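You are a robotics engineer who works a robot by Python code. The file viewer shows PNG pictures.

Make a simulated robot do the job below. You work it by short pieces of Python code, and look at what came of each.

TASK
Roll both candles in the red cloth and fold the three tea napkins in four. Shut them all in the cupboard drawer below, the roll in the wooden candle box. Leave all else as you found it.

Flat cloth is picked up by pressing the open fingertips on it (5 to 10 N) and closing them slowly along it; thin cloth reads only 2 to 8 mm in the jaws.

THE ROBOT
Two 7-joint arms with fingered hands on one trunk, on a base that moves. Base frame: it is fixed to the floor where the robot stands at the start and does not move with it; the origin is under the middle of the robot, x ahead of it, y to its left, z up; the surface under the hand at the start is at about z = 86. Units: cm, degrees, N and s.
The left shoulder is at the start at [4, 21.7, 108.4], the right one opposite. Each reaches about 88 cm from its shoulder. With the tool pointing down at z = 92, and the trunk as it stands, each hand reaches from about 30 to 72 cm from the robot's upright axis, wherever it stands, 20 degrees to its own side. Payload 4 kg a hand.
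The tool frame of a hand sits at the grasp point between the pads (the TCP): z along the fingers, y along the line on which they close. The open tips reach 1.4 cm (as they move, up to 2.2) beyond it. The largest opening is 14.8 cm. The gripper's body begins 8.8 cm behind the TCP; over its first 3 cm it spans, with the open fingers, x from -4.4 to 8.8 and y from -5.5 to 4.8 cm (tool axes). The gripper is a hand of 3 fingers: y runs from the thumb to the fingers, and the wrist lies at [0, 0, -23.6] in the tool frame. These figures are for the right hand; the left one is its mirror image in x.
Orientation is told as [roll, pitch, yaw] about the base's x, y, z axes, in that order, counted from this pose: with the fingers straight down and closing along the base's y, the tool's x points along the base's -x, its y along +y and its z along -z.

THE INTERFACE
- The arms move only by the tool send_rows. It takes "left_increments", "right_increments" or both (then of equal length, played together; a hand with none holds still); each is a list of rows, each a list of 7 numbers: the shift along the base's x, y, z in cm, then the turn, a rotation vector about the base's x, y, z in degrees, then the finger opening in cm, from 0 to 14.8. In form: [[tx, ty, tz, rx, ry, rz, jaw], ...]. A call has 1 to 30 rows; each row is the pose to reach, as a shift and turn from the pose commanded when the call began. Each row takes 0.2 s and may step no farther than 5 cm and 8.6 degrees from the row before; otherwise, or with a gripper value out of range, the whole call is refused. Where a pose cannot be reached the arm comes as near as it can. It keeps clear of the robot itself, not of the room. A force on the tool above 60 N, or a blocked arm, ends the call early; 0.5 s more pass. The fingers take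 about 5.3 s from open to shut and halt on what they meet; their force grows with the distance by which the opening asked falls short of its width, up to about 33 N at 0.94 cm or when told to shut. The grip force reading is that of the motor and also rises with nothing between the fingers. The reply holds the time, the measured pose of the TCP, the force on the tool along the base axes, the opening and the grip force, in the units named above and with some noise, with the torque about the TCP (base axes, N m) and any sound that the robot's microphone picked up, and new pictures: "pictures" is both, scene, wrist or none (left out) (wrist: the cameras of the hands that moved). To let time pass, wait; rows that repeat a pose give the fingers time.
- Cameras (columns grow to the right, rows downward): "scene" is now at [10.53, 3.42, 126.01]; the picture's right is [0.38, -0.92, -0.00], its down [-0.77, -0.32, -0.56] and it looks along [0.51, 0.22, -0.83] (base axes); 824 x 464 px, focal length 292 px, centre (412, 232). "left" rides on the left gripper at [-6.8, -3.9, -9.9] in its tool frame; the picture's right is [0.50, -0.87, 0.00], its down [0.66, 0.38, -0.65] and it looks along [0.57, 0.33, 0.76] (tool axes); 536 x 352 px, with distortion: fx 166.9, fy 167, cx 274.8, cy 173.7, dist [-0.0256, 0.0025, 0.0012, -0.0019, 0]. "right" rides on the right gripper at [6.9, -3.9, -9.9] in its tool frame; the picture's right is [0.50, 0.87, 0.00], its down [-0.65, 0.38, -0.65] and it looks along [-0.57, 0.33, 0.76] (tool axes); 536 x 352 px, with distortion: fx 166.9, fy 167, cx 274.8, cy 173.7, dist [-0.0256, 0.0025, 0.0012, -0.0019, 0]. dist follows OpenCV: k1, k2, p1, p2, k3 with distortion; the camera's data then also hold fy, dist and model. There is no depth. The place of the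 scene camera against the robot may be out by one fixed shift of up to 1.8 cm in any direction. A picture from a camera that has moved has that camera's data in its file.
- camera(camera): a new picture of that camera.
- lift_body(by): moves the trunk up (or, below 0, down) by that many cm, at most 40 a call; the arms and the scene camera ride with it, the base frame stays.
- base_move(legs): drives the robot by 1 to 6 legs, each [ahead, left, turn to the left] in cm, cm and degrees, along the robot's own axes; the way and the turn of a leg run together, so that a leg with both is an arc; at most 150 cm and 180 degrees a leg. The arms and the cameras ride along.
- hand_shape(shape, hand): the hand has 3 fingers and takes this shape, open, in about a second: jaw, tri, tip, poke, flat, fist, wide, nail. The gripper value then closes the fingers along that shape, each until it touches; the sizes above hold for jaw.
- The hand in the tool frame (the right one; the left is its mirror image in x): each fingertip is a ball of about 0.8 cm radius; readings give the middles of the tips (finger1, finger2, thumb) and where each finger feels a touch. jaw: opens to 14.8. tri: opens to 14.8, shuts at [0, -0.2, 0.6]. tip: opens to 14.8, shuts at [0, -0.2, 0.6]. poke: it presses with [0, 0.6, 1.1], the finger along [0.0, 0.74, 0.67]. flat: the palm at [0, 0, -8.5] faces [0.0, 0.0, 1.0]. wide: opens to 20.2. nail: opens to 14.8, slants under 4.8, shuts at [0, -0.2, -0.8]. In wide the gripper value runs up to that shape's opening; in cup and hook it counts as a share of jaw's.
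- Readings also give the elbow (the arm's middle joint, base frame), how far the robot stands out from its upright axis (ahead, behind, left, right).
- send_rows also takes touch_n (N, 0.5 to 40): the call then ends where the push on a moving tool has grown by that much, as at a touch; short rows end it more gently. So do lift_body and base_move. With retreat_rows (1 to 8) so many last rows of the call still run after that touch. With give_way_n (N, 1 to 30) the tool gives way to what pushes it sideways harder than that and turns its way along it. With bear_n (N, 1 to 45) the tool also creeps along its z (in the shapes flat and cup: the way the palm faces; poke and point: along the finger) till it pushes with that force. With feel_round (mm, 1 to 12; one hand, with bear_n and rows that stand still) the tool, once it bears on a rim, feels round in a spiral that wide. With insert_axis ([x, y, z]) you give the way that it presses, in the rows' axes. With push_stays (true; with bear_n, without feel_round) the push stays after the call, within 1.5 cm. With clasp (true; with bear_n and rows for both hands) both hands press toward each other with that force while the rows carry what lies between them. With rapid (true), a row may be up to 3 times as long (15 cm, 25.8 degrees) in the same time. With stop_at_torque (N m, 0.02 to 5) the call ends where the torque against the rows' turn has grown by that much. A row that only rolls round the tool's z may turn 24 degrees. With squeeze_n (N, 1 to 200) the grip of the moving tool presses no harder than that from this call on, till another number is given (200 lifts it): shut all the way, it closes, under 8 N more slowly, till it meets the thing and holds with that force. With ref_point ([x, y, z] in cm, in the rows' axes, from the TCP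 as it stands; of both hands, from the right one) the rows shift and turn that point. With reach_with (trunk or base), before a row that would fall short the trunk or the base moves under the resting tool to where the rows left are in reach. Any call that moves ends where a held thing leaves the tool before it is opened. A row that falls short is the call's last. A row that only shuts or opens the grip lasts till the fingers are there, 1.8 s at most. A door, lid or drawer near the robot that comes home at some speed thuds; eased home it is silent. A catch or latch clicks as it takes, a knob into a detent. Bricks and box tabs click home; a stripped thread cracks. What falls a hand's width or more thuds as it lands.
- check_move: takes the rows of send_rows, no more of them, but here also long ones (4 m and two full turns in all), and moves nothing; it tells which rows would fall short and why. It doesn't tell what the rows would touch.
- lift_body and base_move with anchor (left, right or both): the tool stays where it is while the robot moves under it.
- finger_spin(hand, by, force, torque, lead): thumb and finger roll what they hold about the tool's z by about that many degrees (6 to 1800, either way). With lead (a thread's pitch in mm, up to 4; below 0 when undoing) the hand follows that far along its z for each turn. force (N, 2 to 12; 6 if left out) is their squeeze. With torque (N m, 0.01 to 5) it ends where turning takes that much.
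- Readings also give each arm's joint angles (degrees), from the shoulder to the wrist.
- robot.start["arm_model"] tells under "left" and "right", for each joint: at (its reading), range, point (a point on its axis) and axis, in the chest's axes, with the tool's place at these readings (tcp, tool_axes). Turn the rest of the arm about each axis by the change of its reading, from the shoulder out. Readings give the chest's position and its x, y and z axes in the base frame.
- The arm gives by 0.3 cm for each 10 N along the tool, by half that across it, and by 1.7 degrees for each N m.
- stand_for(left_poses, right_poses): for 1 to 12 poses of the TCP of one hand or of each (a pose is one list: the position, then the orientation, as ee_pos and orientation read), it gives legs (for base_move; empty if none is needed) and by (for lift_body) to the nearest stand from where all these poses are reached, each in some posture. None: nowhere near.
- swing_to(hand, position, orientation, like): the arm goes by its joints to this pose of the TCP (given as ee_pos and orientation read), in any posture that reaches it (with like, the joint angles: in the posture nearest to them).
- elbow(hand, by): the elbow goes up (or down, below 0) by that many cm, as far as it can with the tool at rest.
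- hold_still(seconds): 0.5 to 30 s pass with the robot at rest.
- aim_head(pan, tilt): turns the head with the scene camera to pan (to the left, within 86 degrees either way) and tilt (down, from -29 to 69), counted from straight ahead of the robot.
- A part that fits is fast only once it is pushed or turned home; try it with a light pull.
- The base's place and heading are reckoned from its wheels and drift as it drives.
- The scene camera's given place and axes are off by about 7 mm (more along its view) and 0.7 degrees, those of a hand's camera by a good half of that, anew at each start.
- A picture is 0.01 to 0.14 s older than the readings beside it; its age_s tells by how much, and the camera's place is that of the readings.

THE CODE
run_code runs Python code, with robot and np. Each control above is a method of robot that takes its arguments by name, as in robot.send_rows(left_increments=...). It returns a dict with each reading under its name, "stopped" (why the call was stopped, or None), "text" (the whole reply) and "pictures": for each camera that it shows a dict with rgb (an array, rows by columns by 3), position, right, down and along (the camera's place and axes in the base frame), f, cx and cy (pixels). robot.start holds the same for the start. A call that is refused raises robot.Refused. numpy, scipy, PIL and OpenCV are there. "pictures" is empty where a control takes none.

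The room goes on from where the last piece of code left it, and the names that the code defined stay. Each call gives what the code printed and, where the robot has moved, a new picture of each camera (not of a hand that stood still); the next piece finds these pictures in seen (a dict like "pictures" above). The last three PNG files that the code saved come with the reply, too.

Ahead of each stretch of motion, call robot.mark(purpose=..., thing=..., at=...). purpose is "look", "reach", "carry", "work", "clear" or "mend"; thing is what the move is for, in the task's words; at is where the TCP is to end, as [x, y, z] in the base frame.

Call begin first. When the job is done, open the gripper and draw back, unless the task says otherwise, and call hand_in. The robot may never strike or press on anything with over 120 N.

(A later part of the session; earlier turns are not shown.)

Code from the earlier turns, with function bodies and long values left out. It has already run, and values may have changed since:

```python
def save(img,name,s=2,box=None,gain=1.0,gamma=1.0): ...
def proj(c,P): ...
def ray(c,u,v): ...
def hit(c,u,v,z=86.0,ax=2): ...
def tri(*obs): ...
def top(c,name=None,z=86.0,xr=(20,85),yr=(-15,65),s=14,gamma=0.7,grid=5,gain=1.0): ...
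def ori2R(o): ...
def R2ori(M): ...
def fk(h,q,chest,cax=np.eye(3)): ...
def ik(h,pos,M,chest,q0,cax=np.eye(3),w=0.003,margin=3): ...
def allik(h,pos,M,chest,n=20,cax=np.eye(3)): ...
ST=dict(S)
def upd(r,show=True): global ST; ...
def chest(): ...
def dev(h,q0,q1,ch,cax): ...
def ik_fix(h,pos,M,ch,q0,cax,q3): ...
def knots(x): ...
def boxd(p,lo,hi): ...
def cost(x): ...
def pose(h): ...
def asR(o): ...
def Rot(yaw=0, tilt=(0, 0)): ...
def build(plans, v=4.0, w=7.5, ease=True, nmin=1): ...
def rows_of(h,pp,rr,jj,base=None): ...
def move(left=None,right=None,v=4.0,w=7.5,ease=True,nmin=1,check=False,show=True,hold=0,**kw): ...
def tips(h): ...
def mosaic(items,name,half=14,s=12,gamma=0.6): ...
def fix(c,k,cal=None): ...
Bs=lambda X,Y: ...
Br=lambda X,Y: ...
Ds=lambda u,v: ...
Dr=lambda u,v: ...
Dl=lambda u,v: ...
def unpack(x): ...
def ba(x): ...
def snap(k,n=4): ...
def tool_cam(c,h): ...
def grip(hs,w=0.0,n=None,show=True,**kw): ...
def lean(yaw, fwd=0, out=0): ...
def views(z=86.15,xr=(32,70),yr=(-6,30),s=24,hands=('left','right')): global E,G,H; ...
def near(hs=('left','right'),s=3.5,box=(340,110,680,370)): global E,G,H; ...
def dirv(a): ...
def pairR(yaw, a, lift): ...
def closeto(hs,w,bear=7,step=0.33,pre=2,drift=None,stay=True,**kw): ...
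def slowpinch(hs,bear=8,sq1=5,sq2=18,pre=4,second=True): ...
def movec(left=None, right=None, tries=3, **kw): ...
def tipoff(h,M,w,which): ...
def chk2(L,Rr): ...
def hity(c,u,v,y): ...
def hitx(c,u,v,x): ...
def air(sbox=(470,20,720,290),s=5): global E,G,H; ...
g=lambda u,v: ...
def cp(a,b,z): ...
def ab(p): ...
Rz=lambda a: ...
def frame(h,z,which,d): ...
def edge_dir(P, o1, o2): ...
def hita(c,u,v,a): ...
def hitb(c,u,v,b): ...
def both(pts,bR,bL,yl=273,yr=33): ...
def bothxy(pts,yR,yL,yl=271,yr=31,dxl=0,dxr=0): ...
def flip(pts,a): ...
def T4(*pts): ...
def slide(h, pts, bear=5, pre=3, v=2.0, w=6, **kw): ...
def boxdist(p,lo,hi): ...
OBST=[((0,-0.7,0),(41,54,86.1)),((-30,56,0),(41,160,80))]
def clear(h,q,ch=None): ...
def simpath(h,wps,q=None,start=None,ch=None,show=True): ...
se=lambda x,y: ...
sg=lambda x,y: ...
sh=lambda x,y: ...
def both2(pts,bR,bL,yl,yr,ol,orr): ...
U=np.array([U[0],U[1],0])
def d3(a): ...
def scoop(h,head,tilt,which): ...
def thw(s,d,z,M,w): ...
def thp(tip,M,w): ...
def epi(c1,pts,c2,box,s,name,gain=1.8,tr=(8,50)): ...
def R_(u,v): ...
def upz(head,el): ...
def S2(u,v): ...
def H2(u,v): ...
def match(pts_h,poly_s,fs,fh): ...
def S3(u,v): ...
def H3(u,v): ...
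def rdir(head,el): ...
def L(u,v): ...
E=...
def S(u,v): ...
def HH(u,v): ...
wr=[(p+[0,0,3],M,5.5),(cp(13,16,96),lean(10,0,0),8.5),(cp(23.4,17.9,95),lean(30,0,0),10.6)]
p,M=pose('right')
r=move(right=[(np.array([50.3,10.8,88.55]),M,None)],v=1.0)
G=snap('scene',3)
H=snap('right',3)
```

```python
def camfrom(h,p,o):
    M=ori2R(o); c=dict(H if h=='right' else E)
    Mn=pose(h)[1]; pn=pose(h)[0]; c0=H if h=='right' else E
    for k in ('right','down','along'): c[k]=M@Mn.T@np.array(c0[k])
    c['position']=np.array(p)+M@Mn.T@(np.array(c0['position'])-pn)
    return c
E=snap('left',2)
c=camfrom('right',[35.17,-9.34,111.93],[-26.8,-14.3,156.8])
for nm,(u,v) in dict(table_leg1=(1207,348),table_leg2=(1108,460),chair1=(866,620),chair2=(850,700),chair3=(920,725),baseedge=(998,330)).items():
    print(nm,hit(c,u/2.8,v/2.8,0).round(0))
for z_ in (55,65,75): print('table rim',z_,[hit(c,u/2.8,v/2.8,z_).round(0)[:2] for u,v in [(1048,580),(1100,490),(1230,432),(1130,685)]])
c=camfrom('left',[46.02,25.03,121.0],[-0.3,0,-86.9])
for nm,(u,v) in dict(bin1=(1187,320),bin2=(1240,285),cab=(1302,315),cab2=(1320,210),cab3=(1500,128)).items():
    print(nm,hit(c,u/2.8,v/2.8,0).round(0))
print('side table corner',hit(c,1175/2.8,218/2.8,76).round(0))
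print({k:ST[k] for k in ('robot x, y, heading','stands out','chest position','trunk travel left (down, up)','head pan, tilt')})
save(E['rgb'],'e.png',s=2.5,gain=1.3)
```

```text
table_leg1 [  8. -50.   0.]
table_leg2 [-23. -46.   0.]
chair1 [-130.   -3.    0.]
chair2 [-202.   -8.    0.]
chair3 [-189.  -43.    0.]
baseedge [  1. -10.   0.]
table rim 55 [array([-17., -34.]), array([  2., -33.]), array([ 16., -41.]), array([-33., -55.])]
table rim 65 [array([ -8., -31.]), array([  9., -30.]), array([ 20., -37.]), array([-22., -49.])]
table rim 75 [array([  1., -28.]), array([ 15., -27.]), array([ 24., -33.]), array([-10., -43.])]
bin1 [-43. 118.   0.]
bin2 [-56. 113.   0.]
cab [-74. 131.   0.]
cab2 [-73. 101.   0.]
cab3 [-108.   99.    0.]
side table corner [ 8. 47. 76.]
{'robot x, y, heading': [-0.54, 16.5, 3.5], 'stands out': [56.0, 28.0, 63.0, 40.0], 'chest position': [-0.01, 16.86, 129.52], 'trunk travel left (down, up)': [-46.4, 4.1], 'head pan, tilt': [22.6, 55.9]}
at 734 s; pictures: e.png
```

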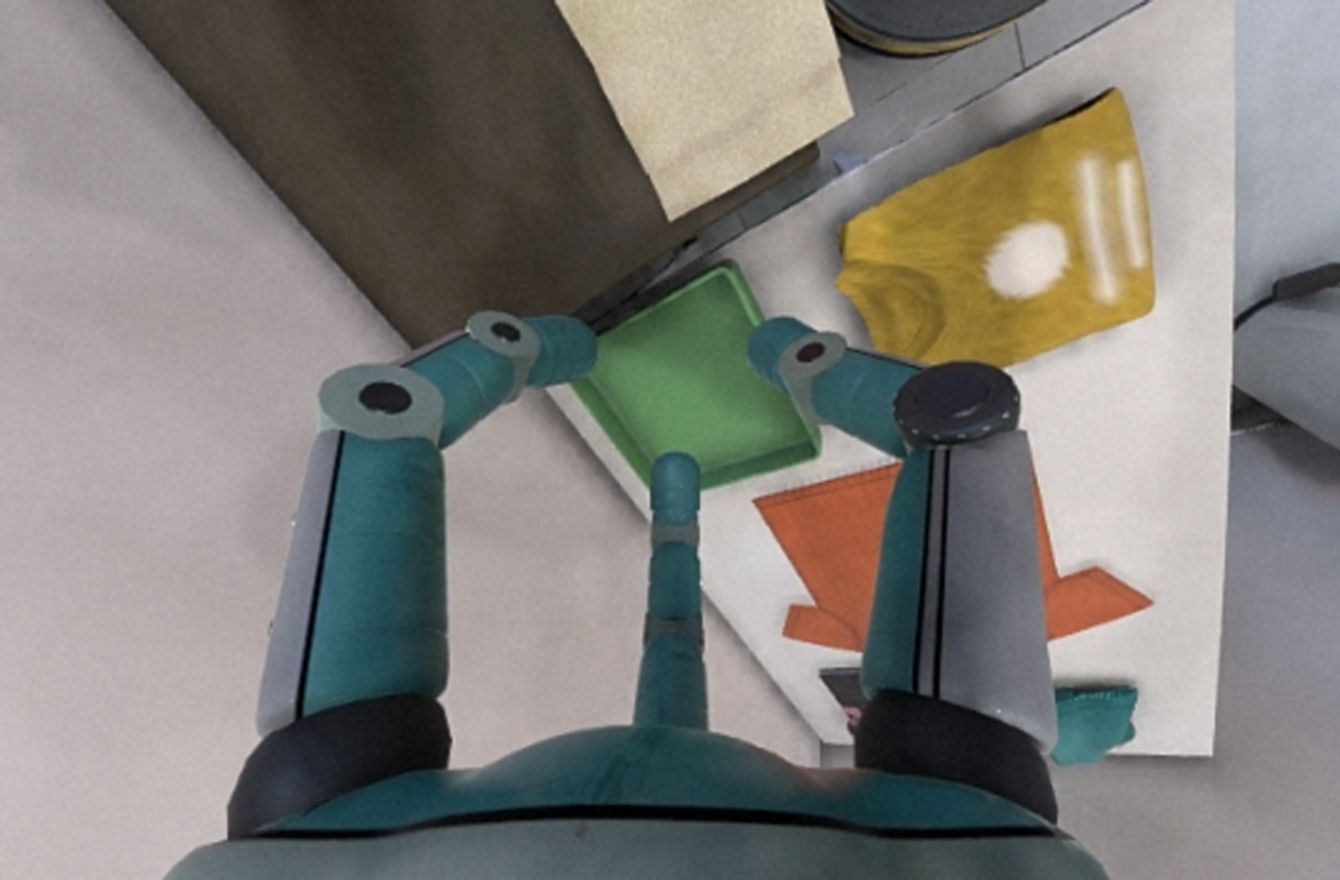

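```python
def rad(c,u,v):
    d=ray(c,u,v); o=c['position']; b=np.array([-0.54,16.5]); t=(b-o[:2])@d[:2]/(d[:2]@d[:2]); P=o+t*d
    return np.linalg.norm(P[:2]-b).round(1),P.round(0),np.degrees(np.arctan2(*(P[:2]-b)[::-1])).round(0)
c=camfrom('right',[43.61,-9.91,86.11],[76.0,0.2,3.2])
for u,v in [(378,10),(410,40),(445,62),(470,72)]: print(rad(c,u,v))
c=camfrom('right',[43.85,11.88,101.8],[1.2,-20.4,61.5])
for u,v in [(945,160),(975,280),(1010,390),(1050,500),(1100,680),(1160,840)]: print(rad(c,u/2.5,v/2.5))
c=camfrom('left',[45.0,32.97,103.97],[10.7,-61.5,-96.3])
for u,v in [(1180,100),(1150,250),(1140,310)]: print(rad(c,u/2.8,v/2.8))
c=camfrom('left',[55.54,45.86,92.03],[41.8,-0.1,-154.7])
c=camfrom('right',[42.37,13.2,96.09],[-9.0,7.7,44.3])
for u,v in [(338,60),(345,120),(380,145),(440,180),(530,228)]: print(rad(c,u,v))
print(hit(G,400,313,105),hit(G,400,313,110),hit(G,480,350,105),hit(G,480,350,110))
```

```text
(np.float64(22.8), array([21., 24., 89.]), np.float64(19.0))
(np.float64(23.0), array([21., 24., 98.]), np.float64(19.0))
(np.float64(22.1), array([ 20.,  24., 107.]), np.float64(20.0))
(np.float64(20.8), array([ 19.,  24., 112.]), np.float64(22.0))
(np.float64(21.0), array([15., 31., 39.]), np.float64(43.0))
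(np.float64(22.1), array([16., 31., 66.]), np.float64(41.0))
(np.float64(22.2), array([16., 31., 81.]), np.float64(41.0))
(np.float64(21.8), array([16., 31., 92.]), np.float64(42.0))
(np.float64(22.1), array([ 16.,  31., 105.]), np.float64(41.0))
(np.float64(21.5), array([ 15.,  31., 113.]), np.float64(42.0))
(np.float64(21.6), array([18.,  5., 76.]), np.float64(-33.0))
(np.float64(21.4), array([17.,  5., 58.]), np.float64(-33.0))
(np.float64(21.0), array([17.,  5., 46.]), np.float64(-34.0))
(np.float64(12.9), array([  1.,   4., -37.]), np.float64(-84.0))
(np.float64(21.9), array([15., 32., 19.]), np.float64(46.0))
(np.float64(22.3), array([15., 32., 56.]), np.float64(45.0))
(np.float64(21.2), array([14., 32., 78.]), np.float64(47.0))
(np.float64(20.0), array([13., 32., 91.]), np.float64(49.0))
[ 21.86  29.39 105.  ] [ 20.53  28.45 110.  ] [ 22.24  17.23 105.  ] [ 20.86  17.73 110.  ]
at 734 s; pictures: none, as the robot has not moved
```

```python
p,M=pose('right')
robot.mark(purpose='clear',thing='roll of candles',at=[46,-6,107])
r=move(right=[(p+[0,0,0.2],M,7.6),(p+[0,0,4.5],M,8.2),(np.array([48,2,102.]),lean(60,12,-5),6),(np.array([46,-6,108.]),lean(100,25,-10),4.5)],v=3,squeeze_n=16)
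G=snap('scene',4); top(G,'t.png',z=87,xr=(25,75),yr=(-12,52),s=14)
robot.mark(purpose='reach',thing='cupboard drawer (make room for it)',at=[30,22,75])
r=upd(robot.base_move(legs=[[-27,0,0]]))
r=upd(robot.lift_body(by=-15))
r=upd(robot.aim_head(pan=3,tilt=52))
print({k:ST[k] for k in ('robot x, y, heading','stands out','chest position','trunk travel left (down, up)','head pan, tilt')})
G=snap('scene',6); save(G['rgb'],'s.png',s=2,gain=1.4)
top(G,'t2.png',z=87,xr=(25,75),yr=(-12,52),s=14)
```

```text
t=738.5 stop=None
  l p=[36.97, 50.04, 106.33] o=[9.9, -11.9, -89.0] F=[0.6, -0.8, 1.2] w=5.02 g=0.0 q=[64, 73, -61, 128, 117, -98, 81]
  r p=[45.93, -6.01, 107.89] o=[-26.3, -6.0, 103.6] F=[-0.1, 1.7, -0.7] w=4.34 g=0.1 q=[98, 66, -101, 134, -133, 78, 41]
   ["right joints allow a turn about the tool's z of: [140.0, -230.0]", 'stops so far: 1']
t=740.9 stop=None
  l p=[10.33, 48.29, 106.44] o=[10.1, -11.8, -88.9] F=[0.3, -0.7, 0.9] w=5.02 g=0.1 q=[64, 73, -61, 128, 117, -98, 81]
  r p=[19.4, -7.81, 108.06] o=[-26.4, -6.0, 103.7] F=[-0.6, 2.5, -0.8] w=4.37 g=0.1 q=[98, 66, -101, 134, -133, 78, 41]
t=743.5 stop=None
  l p=[10.53, 48.26, 91.37] o=[9.9, -11.8, -88.9] F=[0.4, -0.9, 1.4] w=5.02 g=0.1 q=[64, 73, -60, 128, 117, -99, 81]
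  r p=[19.57, -7.82, 92.95] o=[-26.3, -6.0, 103.7] F=[-0.1, 3.1, -1.3] w=4.37 g=0.0 q=[98, 66, -101, 134, -133, 78, 41]
t=744.7 stop=None
  l p=[10.55, 48.26, 91.31] o=[9.9, -11.9, -88.9] F=[0.3, -0.7, 1.0] w=5.02 g=0.0 q=[64, 73, -60, 128, 117, -99, 81]
  r p=[19.58, -7.83, 92.88] o=[-26.2, -6.0, 103.6] F=[-0.1, 3.2, -0.9] w=4.37 g=0.1 q=[98, 66, -101, 134, -133, 78, 41]
{'robot x, y, heading': [-27.01, 14.95, 3.8], 'stands out': [50.0, 28.0, 63.0, 61.0], 'chest position': [-26.48, 14.92, 114.79], 'trunk travel left (down, up)': [-31.8, 18.8], 'head pan, tilt': [3.1, 52.1]}
at 745 s; pictures: scene, right, left, t.png, s.png, t2.png
```

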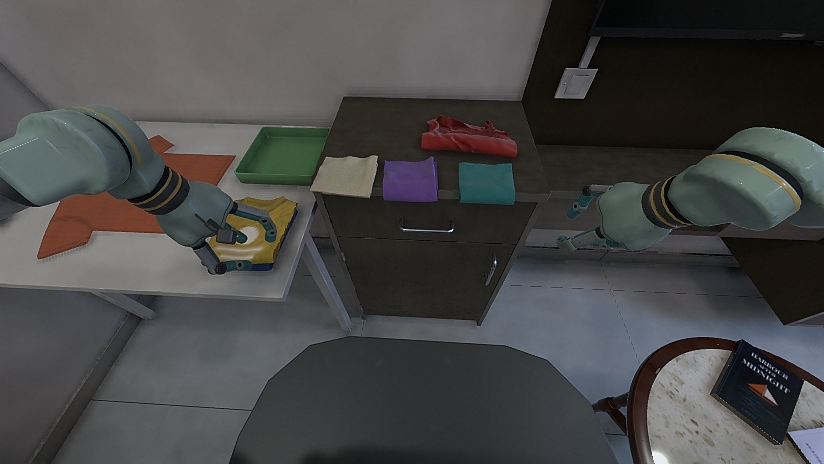

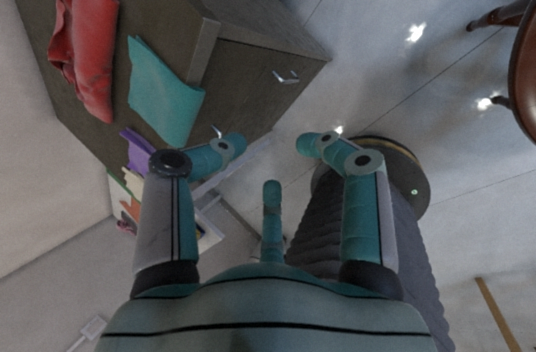

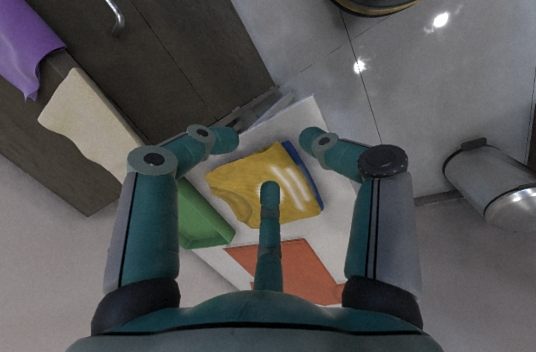

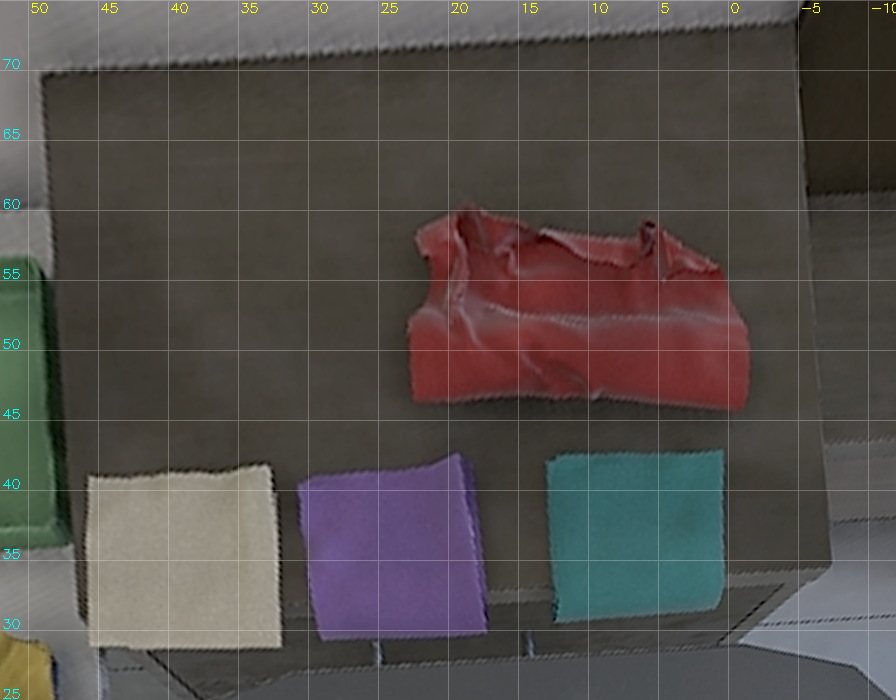

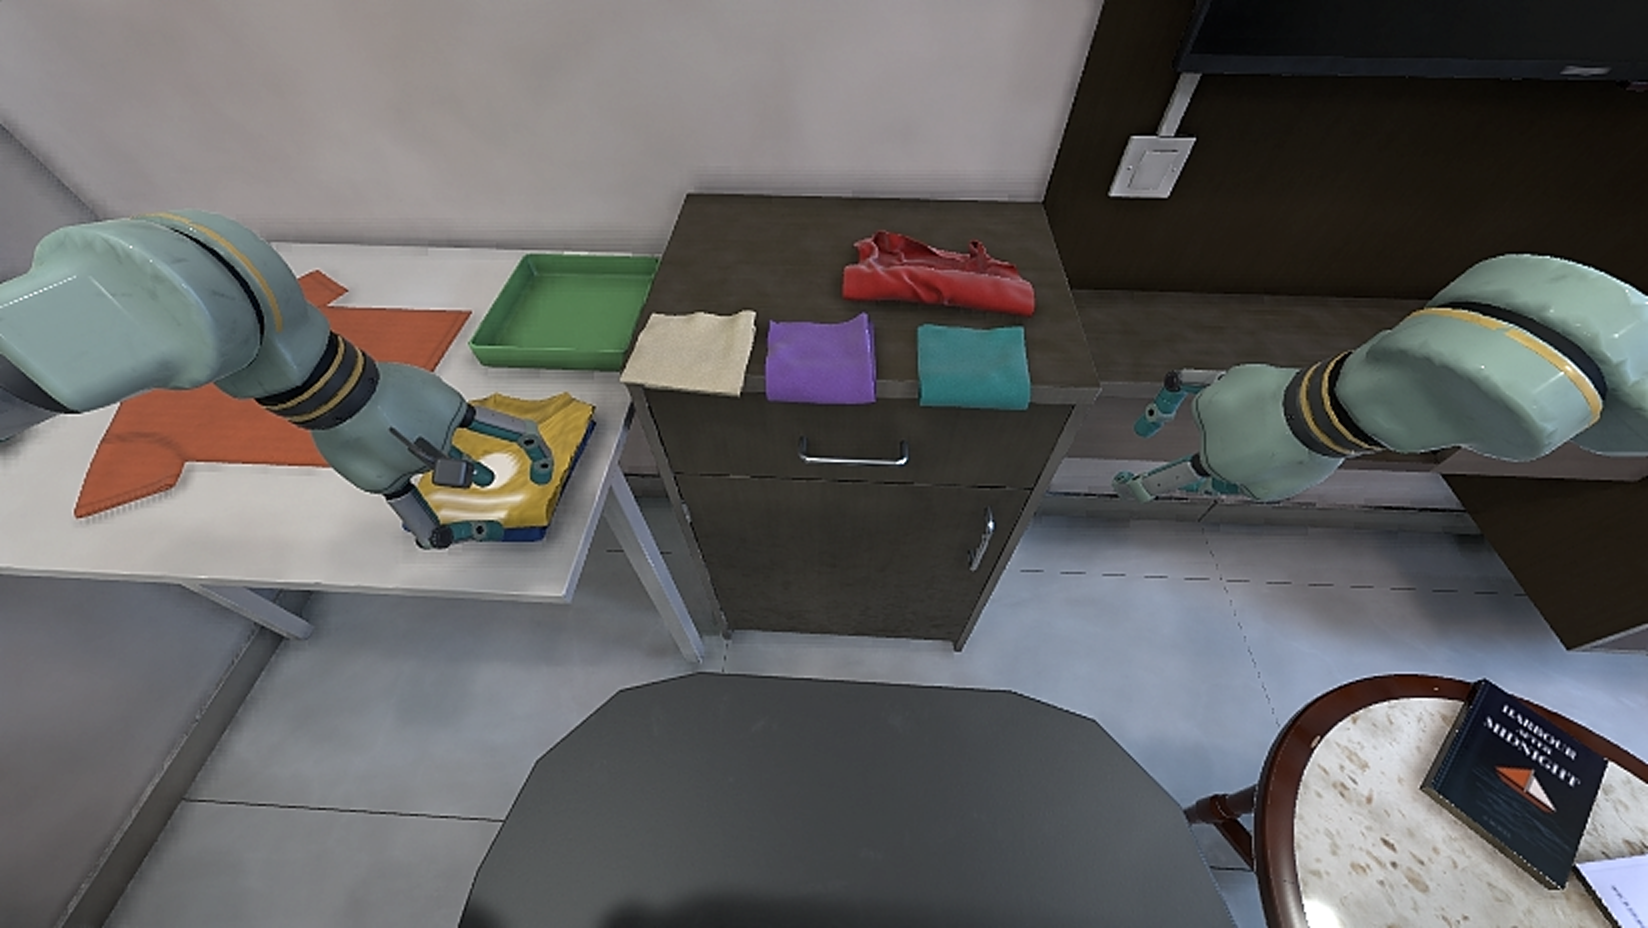

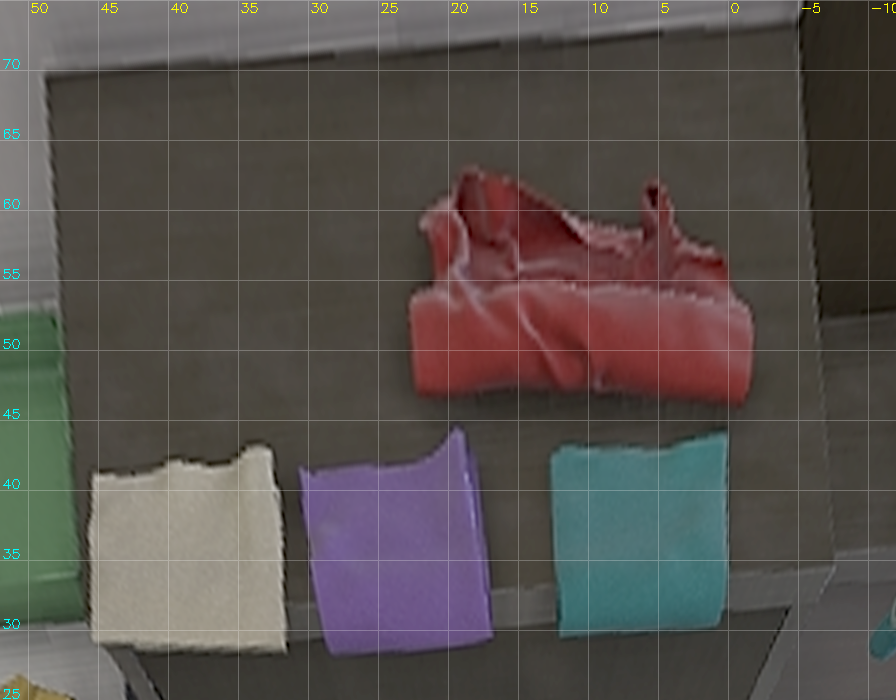

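```python
E=snap('left',6); H=snap('right',6)
save(G['rgb'],'s.png',s=5,box=(300,140,560,270),gain=1.8)
save(E['rgb'],'e.png',s=6,box=(0,0,180,140),gain=1.7)
def S(u,v): return (G,u/2,v/2)
print('corners',ab(hit(*S(1100,388),86.1)),ab(hit(*S(688,195),86.1)),ab(hit(*S(1044,203),86.1)))
print('bar',ab(hit(*S(805,458),73.95)),ab(hit(*S(903,461),73.95)))
print('post roots',ab(hita(*S(802,436),0.3)),ab(hita(*S(903,440),0.3)))
print('drawer bottom',ab(hita(*S(672,473),0.3)),ab(hita(*S(1030,488),0.3)))
print('drawer top',ab(hita(*S(645,392),0.3)),ab(hita(*S(1075,405),0.3)))
```

```text
corners [ 0.77 -0.75 86.1 ] [39.23 54.2  86.1 ] [40.19 -0.64 86.1 ]
bar [-1.94 32.49 73.95] [-1.58 19.97 73.95]
post roots [ 0.3  33.03 75.63] [ 0.3  20.14 75.87]
drawer bottom [ 0.3  52.08 65.89] [ 0.3   1.84 66.99]
drawer top [ 0.3  51.82 82.39] [ 0.3   1.27 83.68]
at 745 s; pictures: s.png, e.png
```

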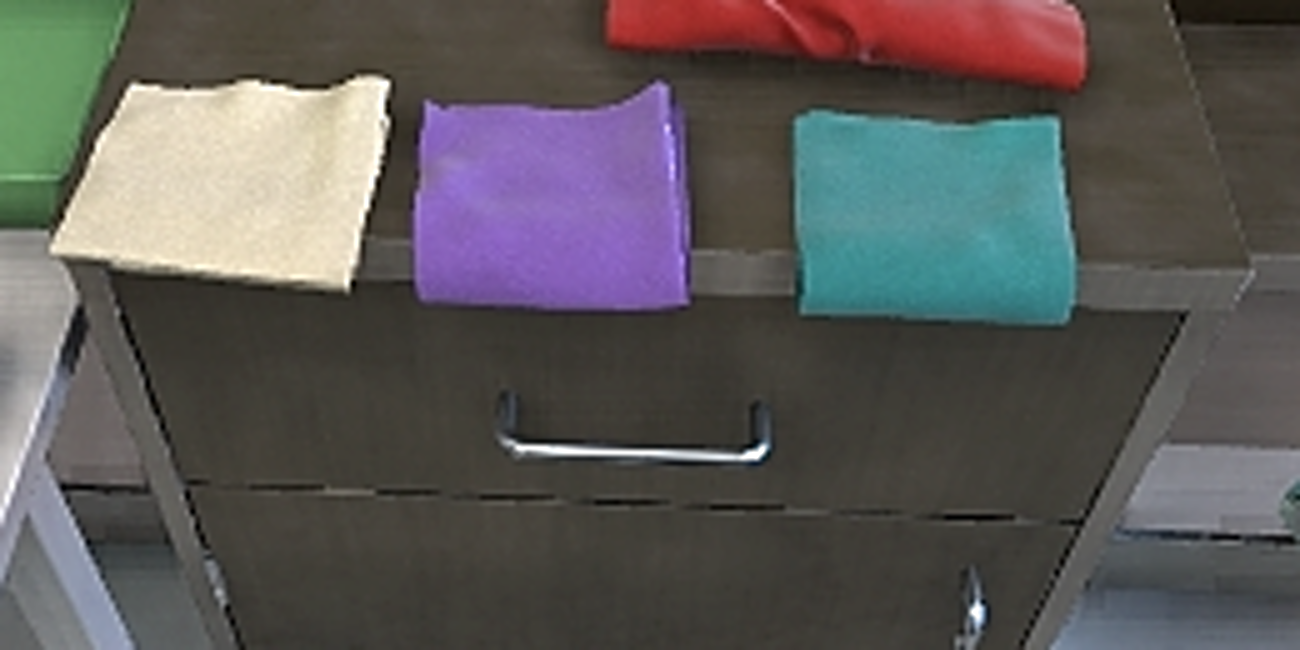

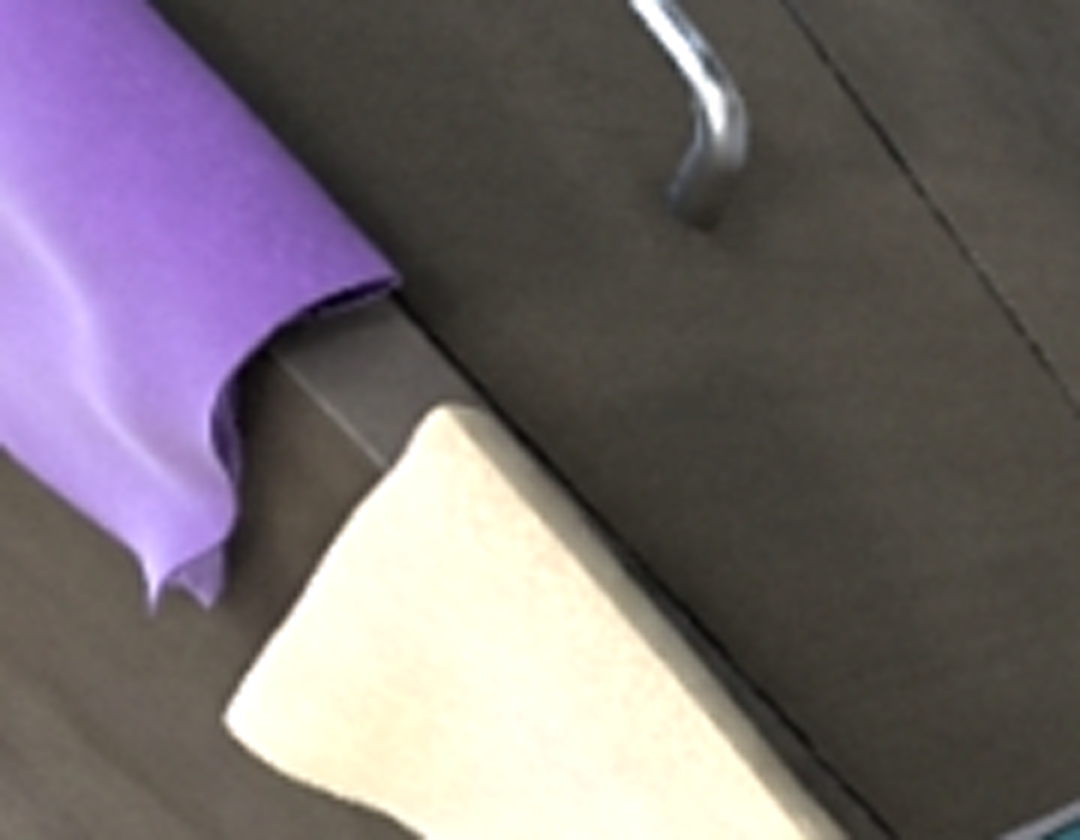

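```python
E0=E
P=tri((G,300+510/5,140+447/5),(E,722/6,112/6)); print('elbow',ab(P[0]),P[1])
P=tri((G,300+507/5,140+398/5),(E,700/6,205/6)); print('root',ab(P[0]),P[1])
Mh=lean(273.2,37,0)
def barpose(bar,M,back=0,w=3.4):
    return (bar-M@np.array([0,-0.42,-0.2+back]),M,w)
bar=cp(-3.0,28,74.3)
wl=[(np.array([17,35,88.]),lean(273,25,6),4),barpose(bar,Mh,7)]
OBST[:]=[((0,-0.7,0),(41,54,86.1)),((-25,55,0),(41,160,80))]
simpath('left',wl+[barpose(bar,Mh,0),barpose(bar-12*U,lean(273.2,20,0)),barpose(bar-22*U,lean(273.2,0,0))])
rc=move(left=wl,check=True,show=False); print(rc['text'][:100])
if 'every row' in rc['text']:
    robot.mark(purpose='reach',thing='drawer handle',at=list(bar))
    r=move(left=wl,v=3.5)
    E=snap('left',6); G=snap('scene',4)
    save(E['rgb'],'e.png',s=2.8,gain=1.5)
```

```text
elbow [-3.05 32.48 75.21] [0. 0.]
root [-0.09 32.89 75.15] [0.21 0.21]
l [17. 35. 88.] q [  65.   47.  -71.  134.   90. -111.  114.] err 0.00 elb [ -1.  63. 104.] wr [  7.  37. 109.] clear 25.3
l [26.3 20.3 80. ] q [  59.   17.  -81.  107.   62. -114.  120.] err 0.00 elb [ 6. 47. 97.] wr [12. 19. 99.] clear 16.7
l [30.5 20.5 74.4] q [ 57.  15. -84.  93.  51. -96. 108.] err 0.00 elb [ 5. 45. 96.] wr [16. 20. 93.] clear 13.7
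l [18.5 19.8 74.3] q [  57.   18.  -85.  108.   76. -114.  124.] err 0.00 elb [ 5. 47. 96.] wr [10. 19. 96.] clear 15.3
l [ 8.5 19.3 74.1] q [  60.   18.  -88.  113.   99. -116.  132.] err 0.00 elb [ 6. 47. 97.] wr [ 8. 19. 98.] clear 16.1
11 rows: every row is in reach
left fingertips at the last pose, as now bent (base frame): [[28.1, 17.6, 80.4], [27.7, 23.3, 80.4], [24.0, 20.3, 77.4]]
every row is in reach
left fingertips at the last pose, as now bent (base frame): [[28.1, 17.6, 80.4
t=748.5 stop=None
  l p=[26.27, 20.39, 79.93] o=[37.0, 0.1, -86.8] F=[-0.2, 0.2, 1.3] w=3.46 g=0.0 q=[59, 17, -81, 109, 62, -115, 121]
  r p=[19.59, -7.95, 92.83] o=[-26.3, -6.1, 103.6] F=[0.0, 3.0, -1.2] w=4.37 g=0.1 q=[98, 66, -101, 134, -133, 78, 41]
   ["left joints allow a turn about the tool's z of: [330.0, -90.0]", 'stops so far: 1']
at 749 s; pictures: scene, left, e.png
```

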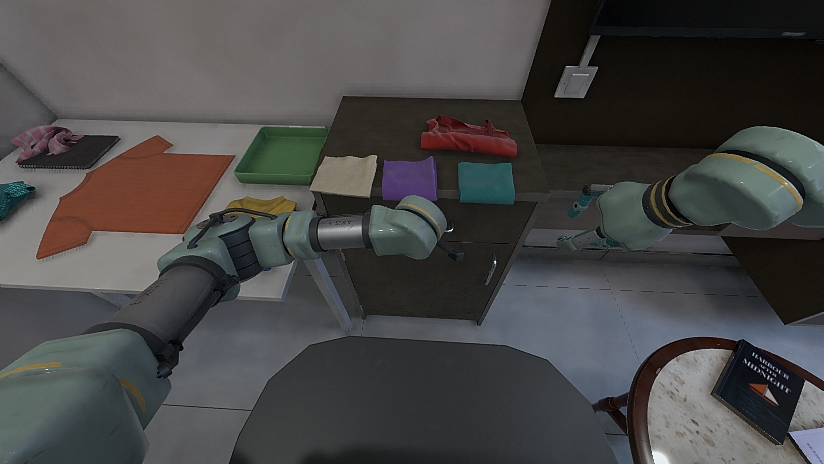

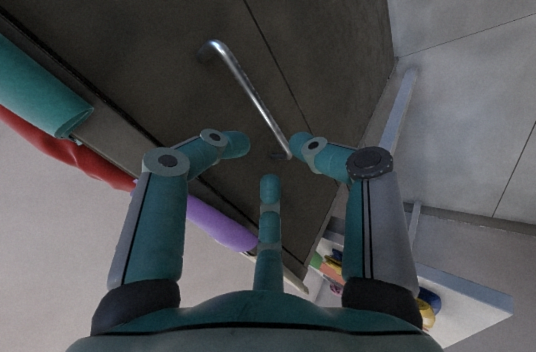

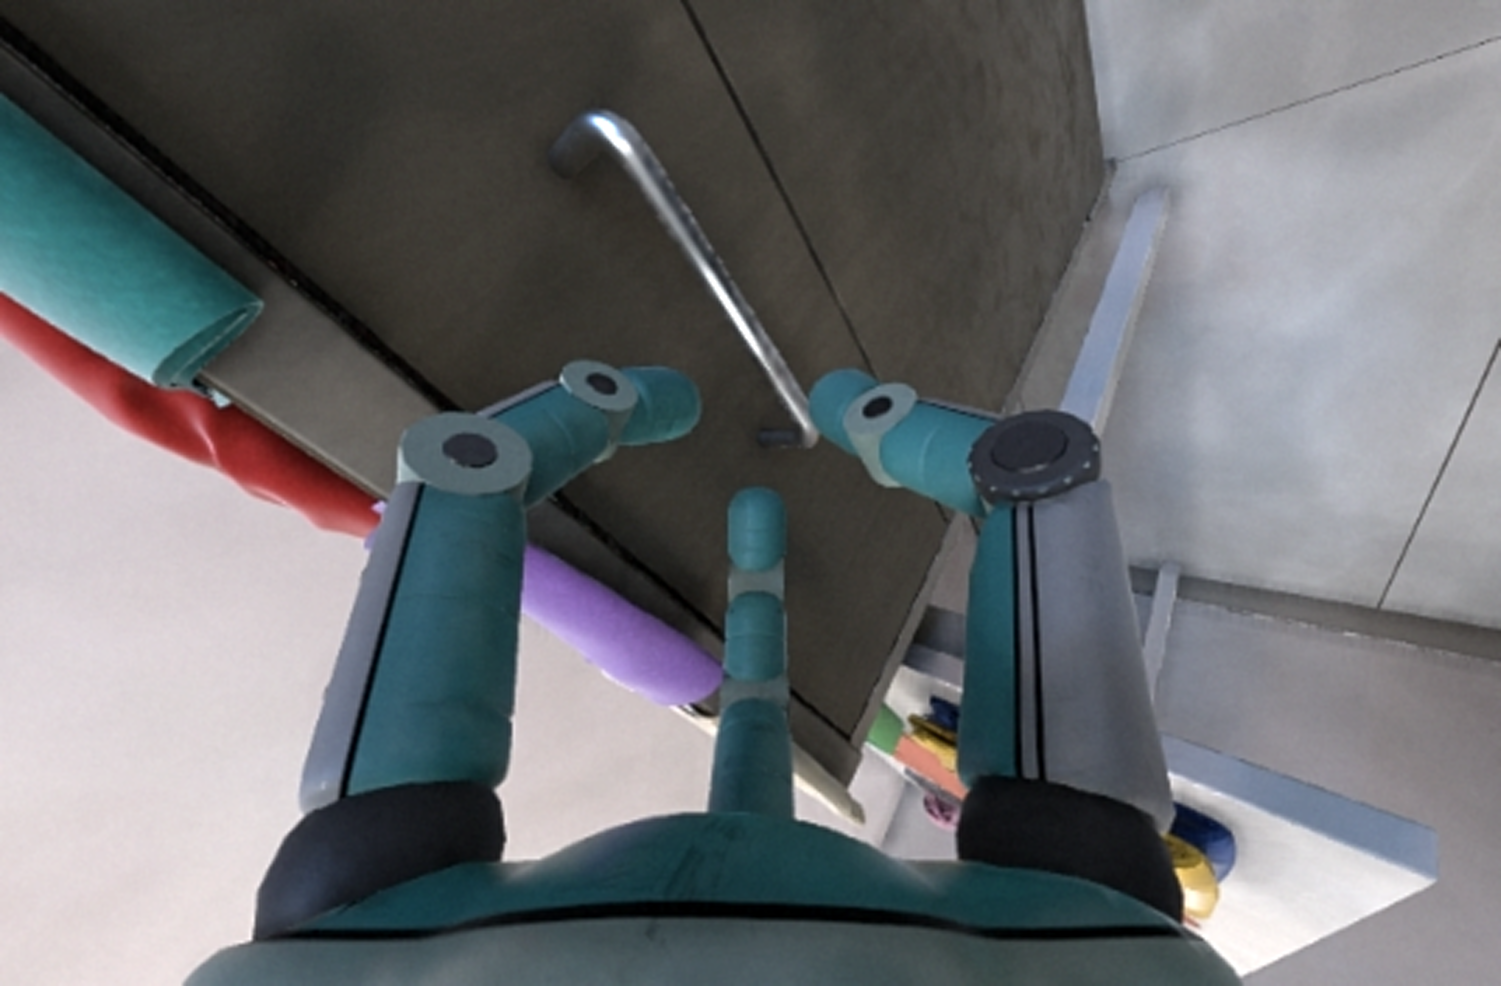

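```python
P=tri((E0,722/6,125/6),(E,808/2.8,437/2.8)); print('elbow',ab(P[0]),P[1])
P=tri((E0,695/6,208/6),(E,762/2.8,437/2.8)); print('root',ab(P[0]),P[1])
# bar line: intersection of the two planes through the bar images
def plane(c,p1,p2):
    n=np.cross(ray(c,*p1),ray(c,*p2)); n/=np.linalg.norm(n); return n,n@c['position']
n1,d1=plane(E,(640/2.8,165/2.8),(795/2.8,405/2.8))
Gp=dict(G); 
for a_ in (-2.6,-3.0,-3.4,-3.8):
    print(a_,[ab(hita(E,u/2.8,v/2.8,a_)).round(2) for u,v in [(640,165),(715,280),(795,405)]],'E0',ab(hita(E0,655/6,10/6,a_)).round(2))
print('right root',ab(hita(E,566/2.8,160/2.8,0.0)),ab(hita(E,566/2.8,160/2.8,0.4)))
print('slab lower edge',[ab(hita(E,u/2.8,v/2.8,0.0)).round(2) for u,v in [(100,115),(380,355),(680,600)]])
print('slab top edge',[ab(hita(E,u/2.8,v/2.8,0.0)).round(2) for u,v in [(230,395),(380,495)]])
```

```text
elbow [-2.61 32.42 74.87] [0.11 0.11]
root [ 0.32 32.53 74.72] [0.05 0.05]
-2.6 [array([-2.6 , 21.19, 74.44]), array([-2.6 , 25.13, 74.4 ]), array([-2.6 , 30.96, 74.38])] E0 [-2.6  29.71 74.44]
-3.0 [array([-3.  , 21.2 , 74.76]), array([-3.  , 25.03, 74.72]), array([-3.  , 30.69, 74.71])] E0 [-3.   30.09 74.88]
-3.4 [array([-3.4 , 21.22, 75.08]), array([-3.4 , 24.93, 75.05]), array([-3.4 , 30.41, 75.03])] E0 [-3.4  30.46 75.33]
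-3.8 [array([-3.8 , 21.23, 75.4 ]), array([-3.8 , 24.82, 75.37]), array([-3.8 , 30.14, 75.35])] E0 [-3.8  30.84 75.78]
right root [-0.   19.82 74.81] [ 0.4  19.77 74.55]
slab lower edge [array([ 0.  , 15.06, 83.11]), array([ 0.  , 21.04, 83.17]), array([ 0.  , 33.87, 82.99])]
slab top edge [array([ 0.  , 19.91, 85.99]), array([ 0.  , 23.51, 85.97])]
at 749 s; pictures: none, as the robot has not moved
```

```python
bar=cp(-2.72,27.5,74.55)
def barpose(bar,M,back=0,w=3.4,dz=0.05):
    return (bar-M@np.array([0,-0.45,dz+back]),M,w)
r=move(left=[barpose(bar,Mh,2.5,3.1),barpose(bar,Mh,0,3.1)],v=1.2,touch_n=6)
E=snap('left',3); save(E['rgb'],'e0.png',s=5,box=(170,40,390,240),gain=1.7)
r=grip('left',0,squeeze_n=14)
print([ab(t).round(2) for t in tips('left')],r.get('left_touch'))
E=snap('left',3); save(E['rgb'],'e.png',s=5,box=(170,40,390,240),gain=1.7)
```

```text
t=751.7 stop=None
  l p=[30.65, 20.01, 74.87] o=[37.0, 0.1, -86.8] F=[-0.8, 0.8, 1.0] w=3.17 g=0.1 q=[57, 14, -83, 94, 52, -98, 109]
  r p=[19.6, -7.95, 92.82] o=[-26.3, -6.1, 103.6] F=[0.0, 3.4, -1.0] w=4.37 g=0.1 q=[98, 66, -101, 134, -133, 78, 41]
   ["left joints allow a turn about the tool's z of: [320.0, -100.0]", 'stops so far: 1']
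t=753.7 stop=None
  l p=[30.76, 20.06, 74.65] o=[37.0, 0.1, -86.8] F=[3.9, 0.1, 0.5] w=0.74 g=14.6 q=[57, 14, -83, 93, 51, -98, 109]
  r p=[19.63, -7.95, 92.81] o=[-26.2, -6.1, 103.6] F=[-0.3, 3.1, -1.0] w=4.37 g=0.0 q=[98, 66, -101, 134, -133, 78, 41]
   ['left_touch: [-, -, [-0.05, -0.96, -0.09]]']
[array([-1.79, 26.96, 74.48]), array([-1.9 , 28.07, 74.4 ]), array([-3.08, 27.61, 73.46])] [None, None, [-0.05, -0.96, -0.09]]
at 754 s; pictures: scene, left, e0.png, e.png
```

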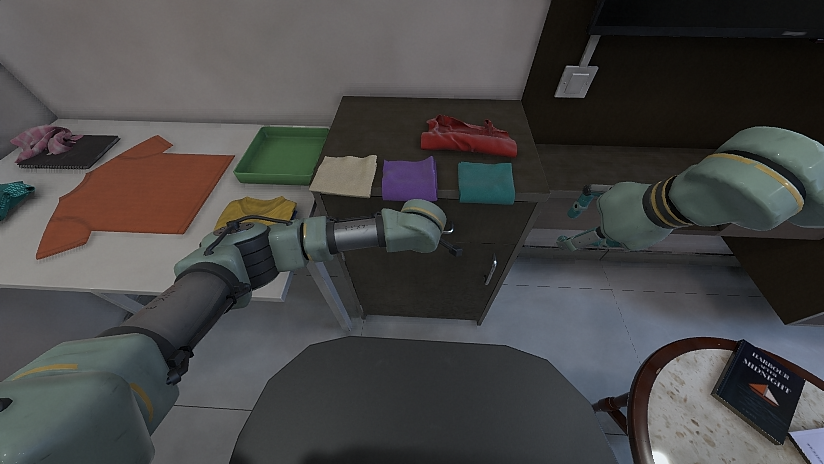

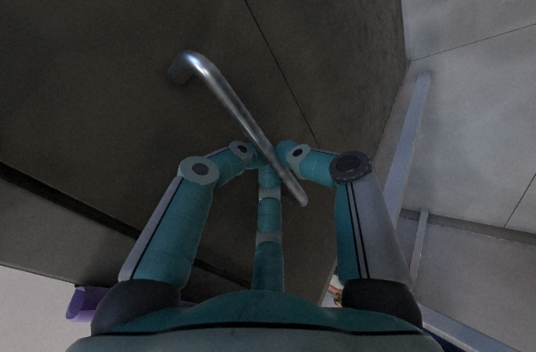

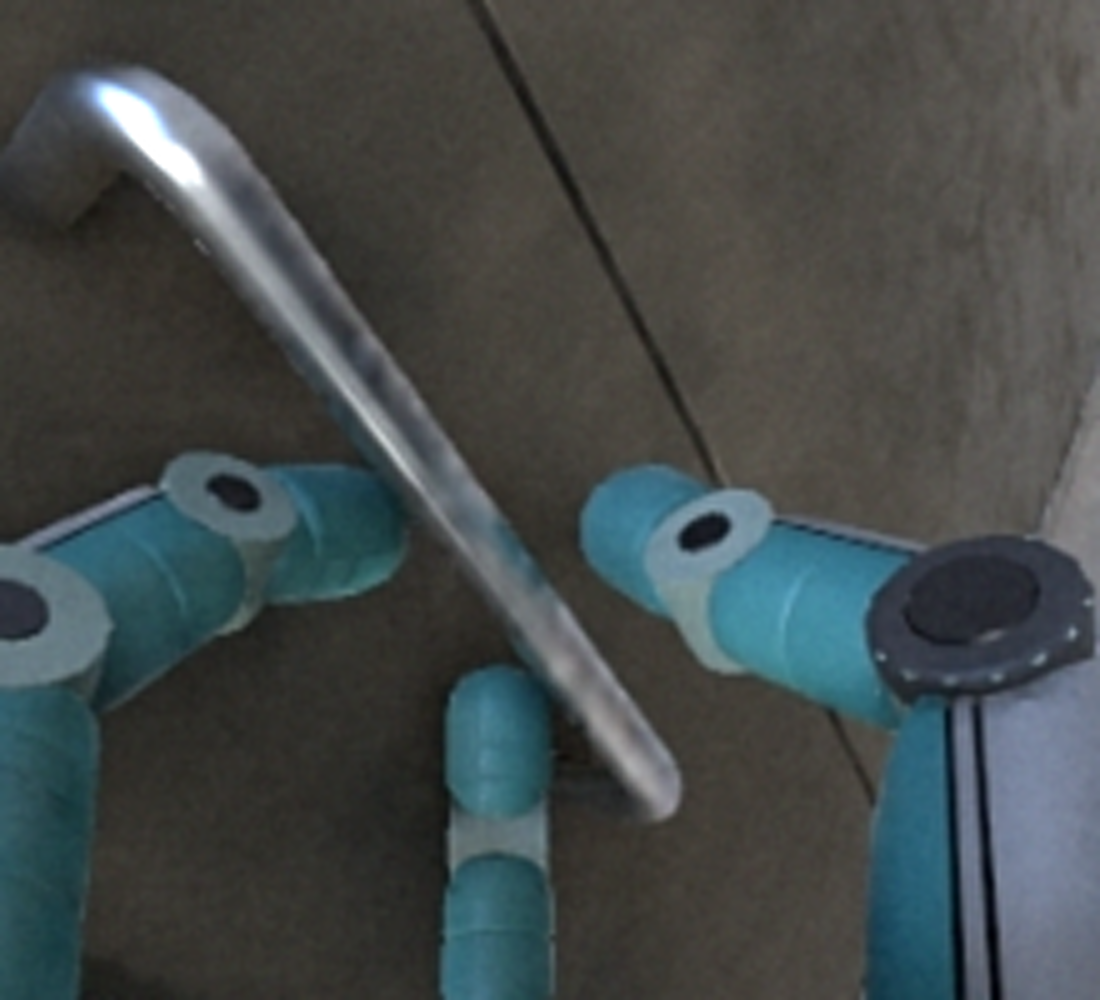

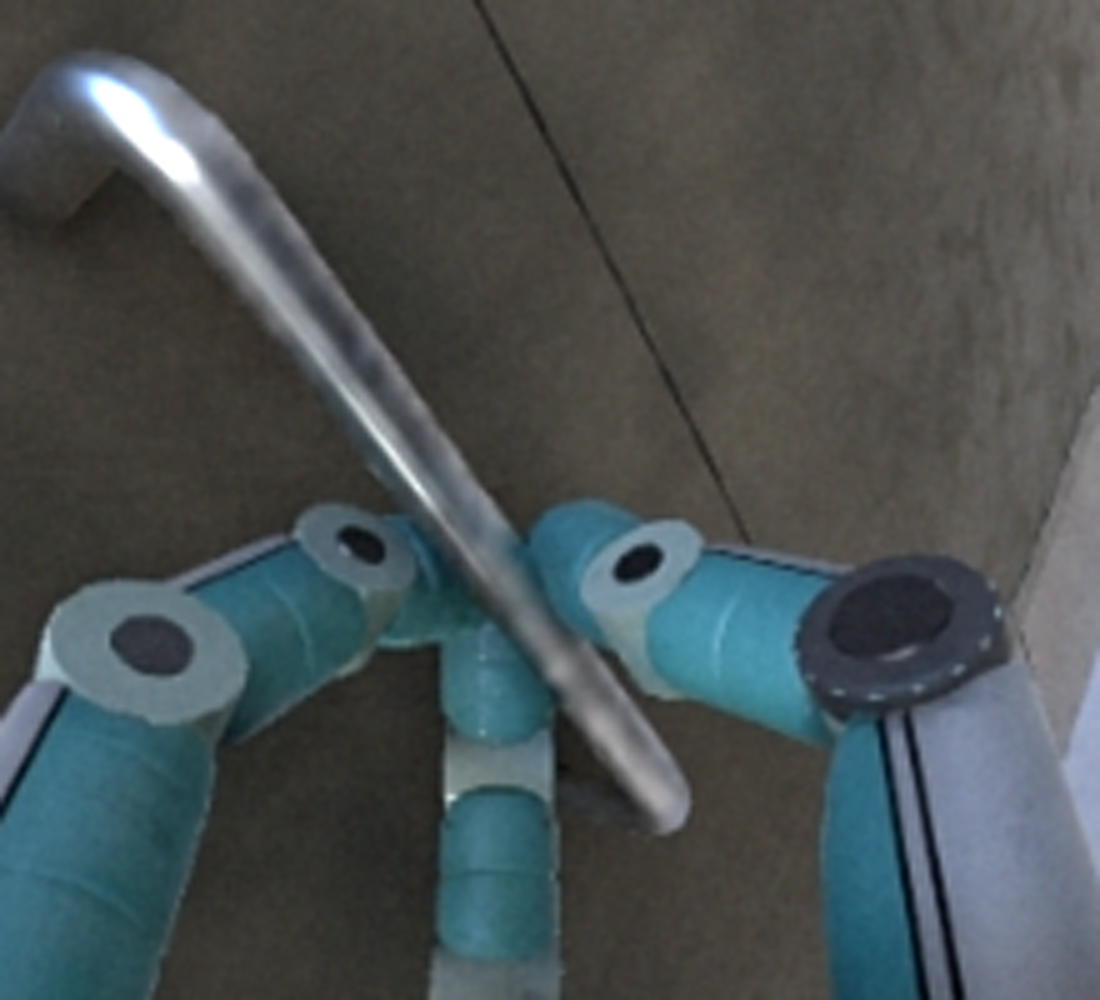

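```python
import inspect
print(OBST)
print(pose('left'), pose('right'))
```

```text
[((0, -0.7, 0), (41, 54, 86.1)), ((-25, 55, 0), (41, 160, 80))]
(array([30.76, 20.06, 74.65]), array([[-0.05582142,  0.79744888,  0.60079884],
       [ 0.99843924,  0.04353231,  0.03498593],
       [ 0.00174533,  0.60181411, -0.79863429]])) (array([19.63, -7.95, 92.81]), array([[ 0.23381073, -0.88313212,  0.40670653],
       [-0.9664577 , -0.1653825 ,  0.19648953],
       [-0.10626407, -0.43900602, -0.89217804]]))
at 754 s; pictures: none, as the robot has not moved
```

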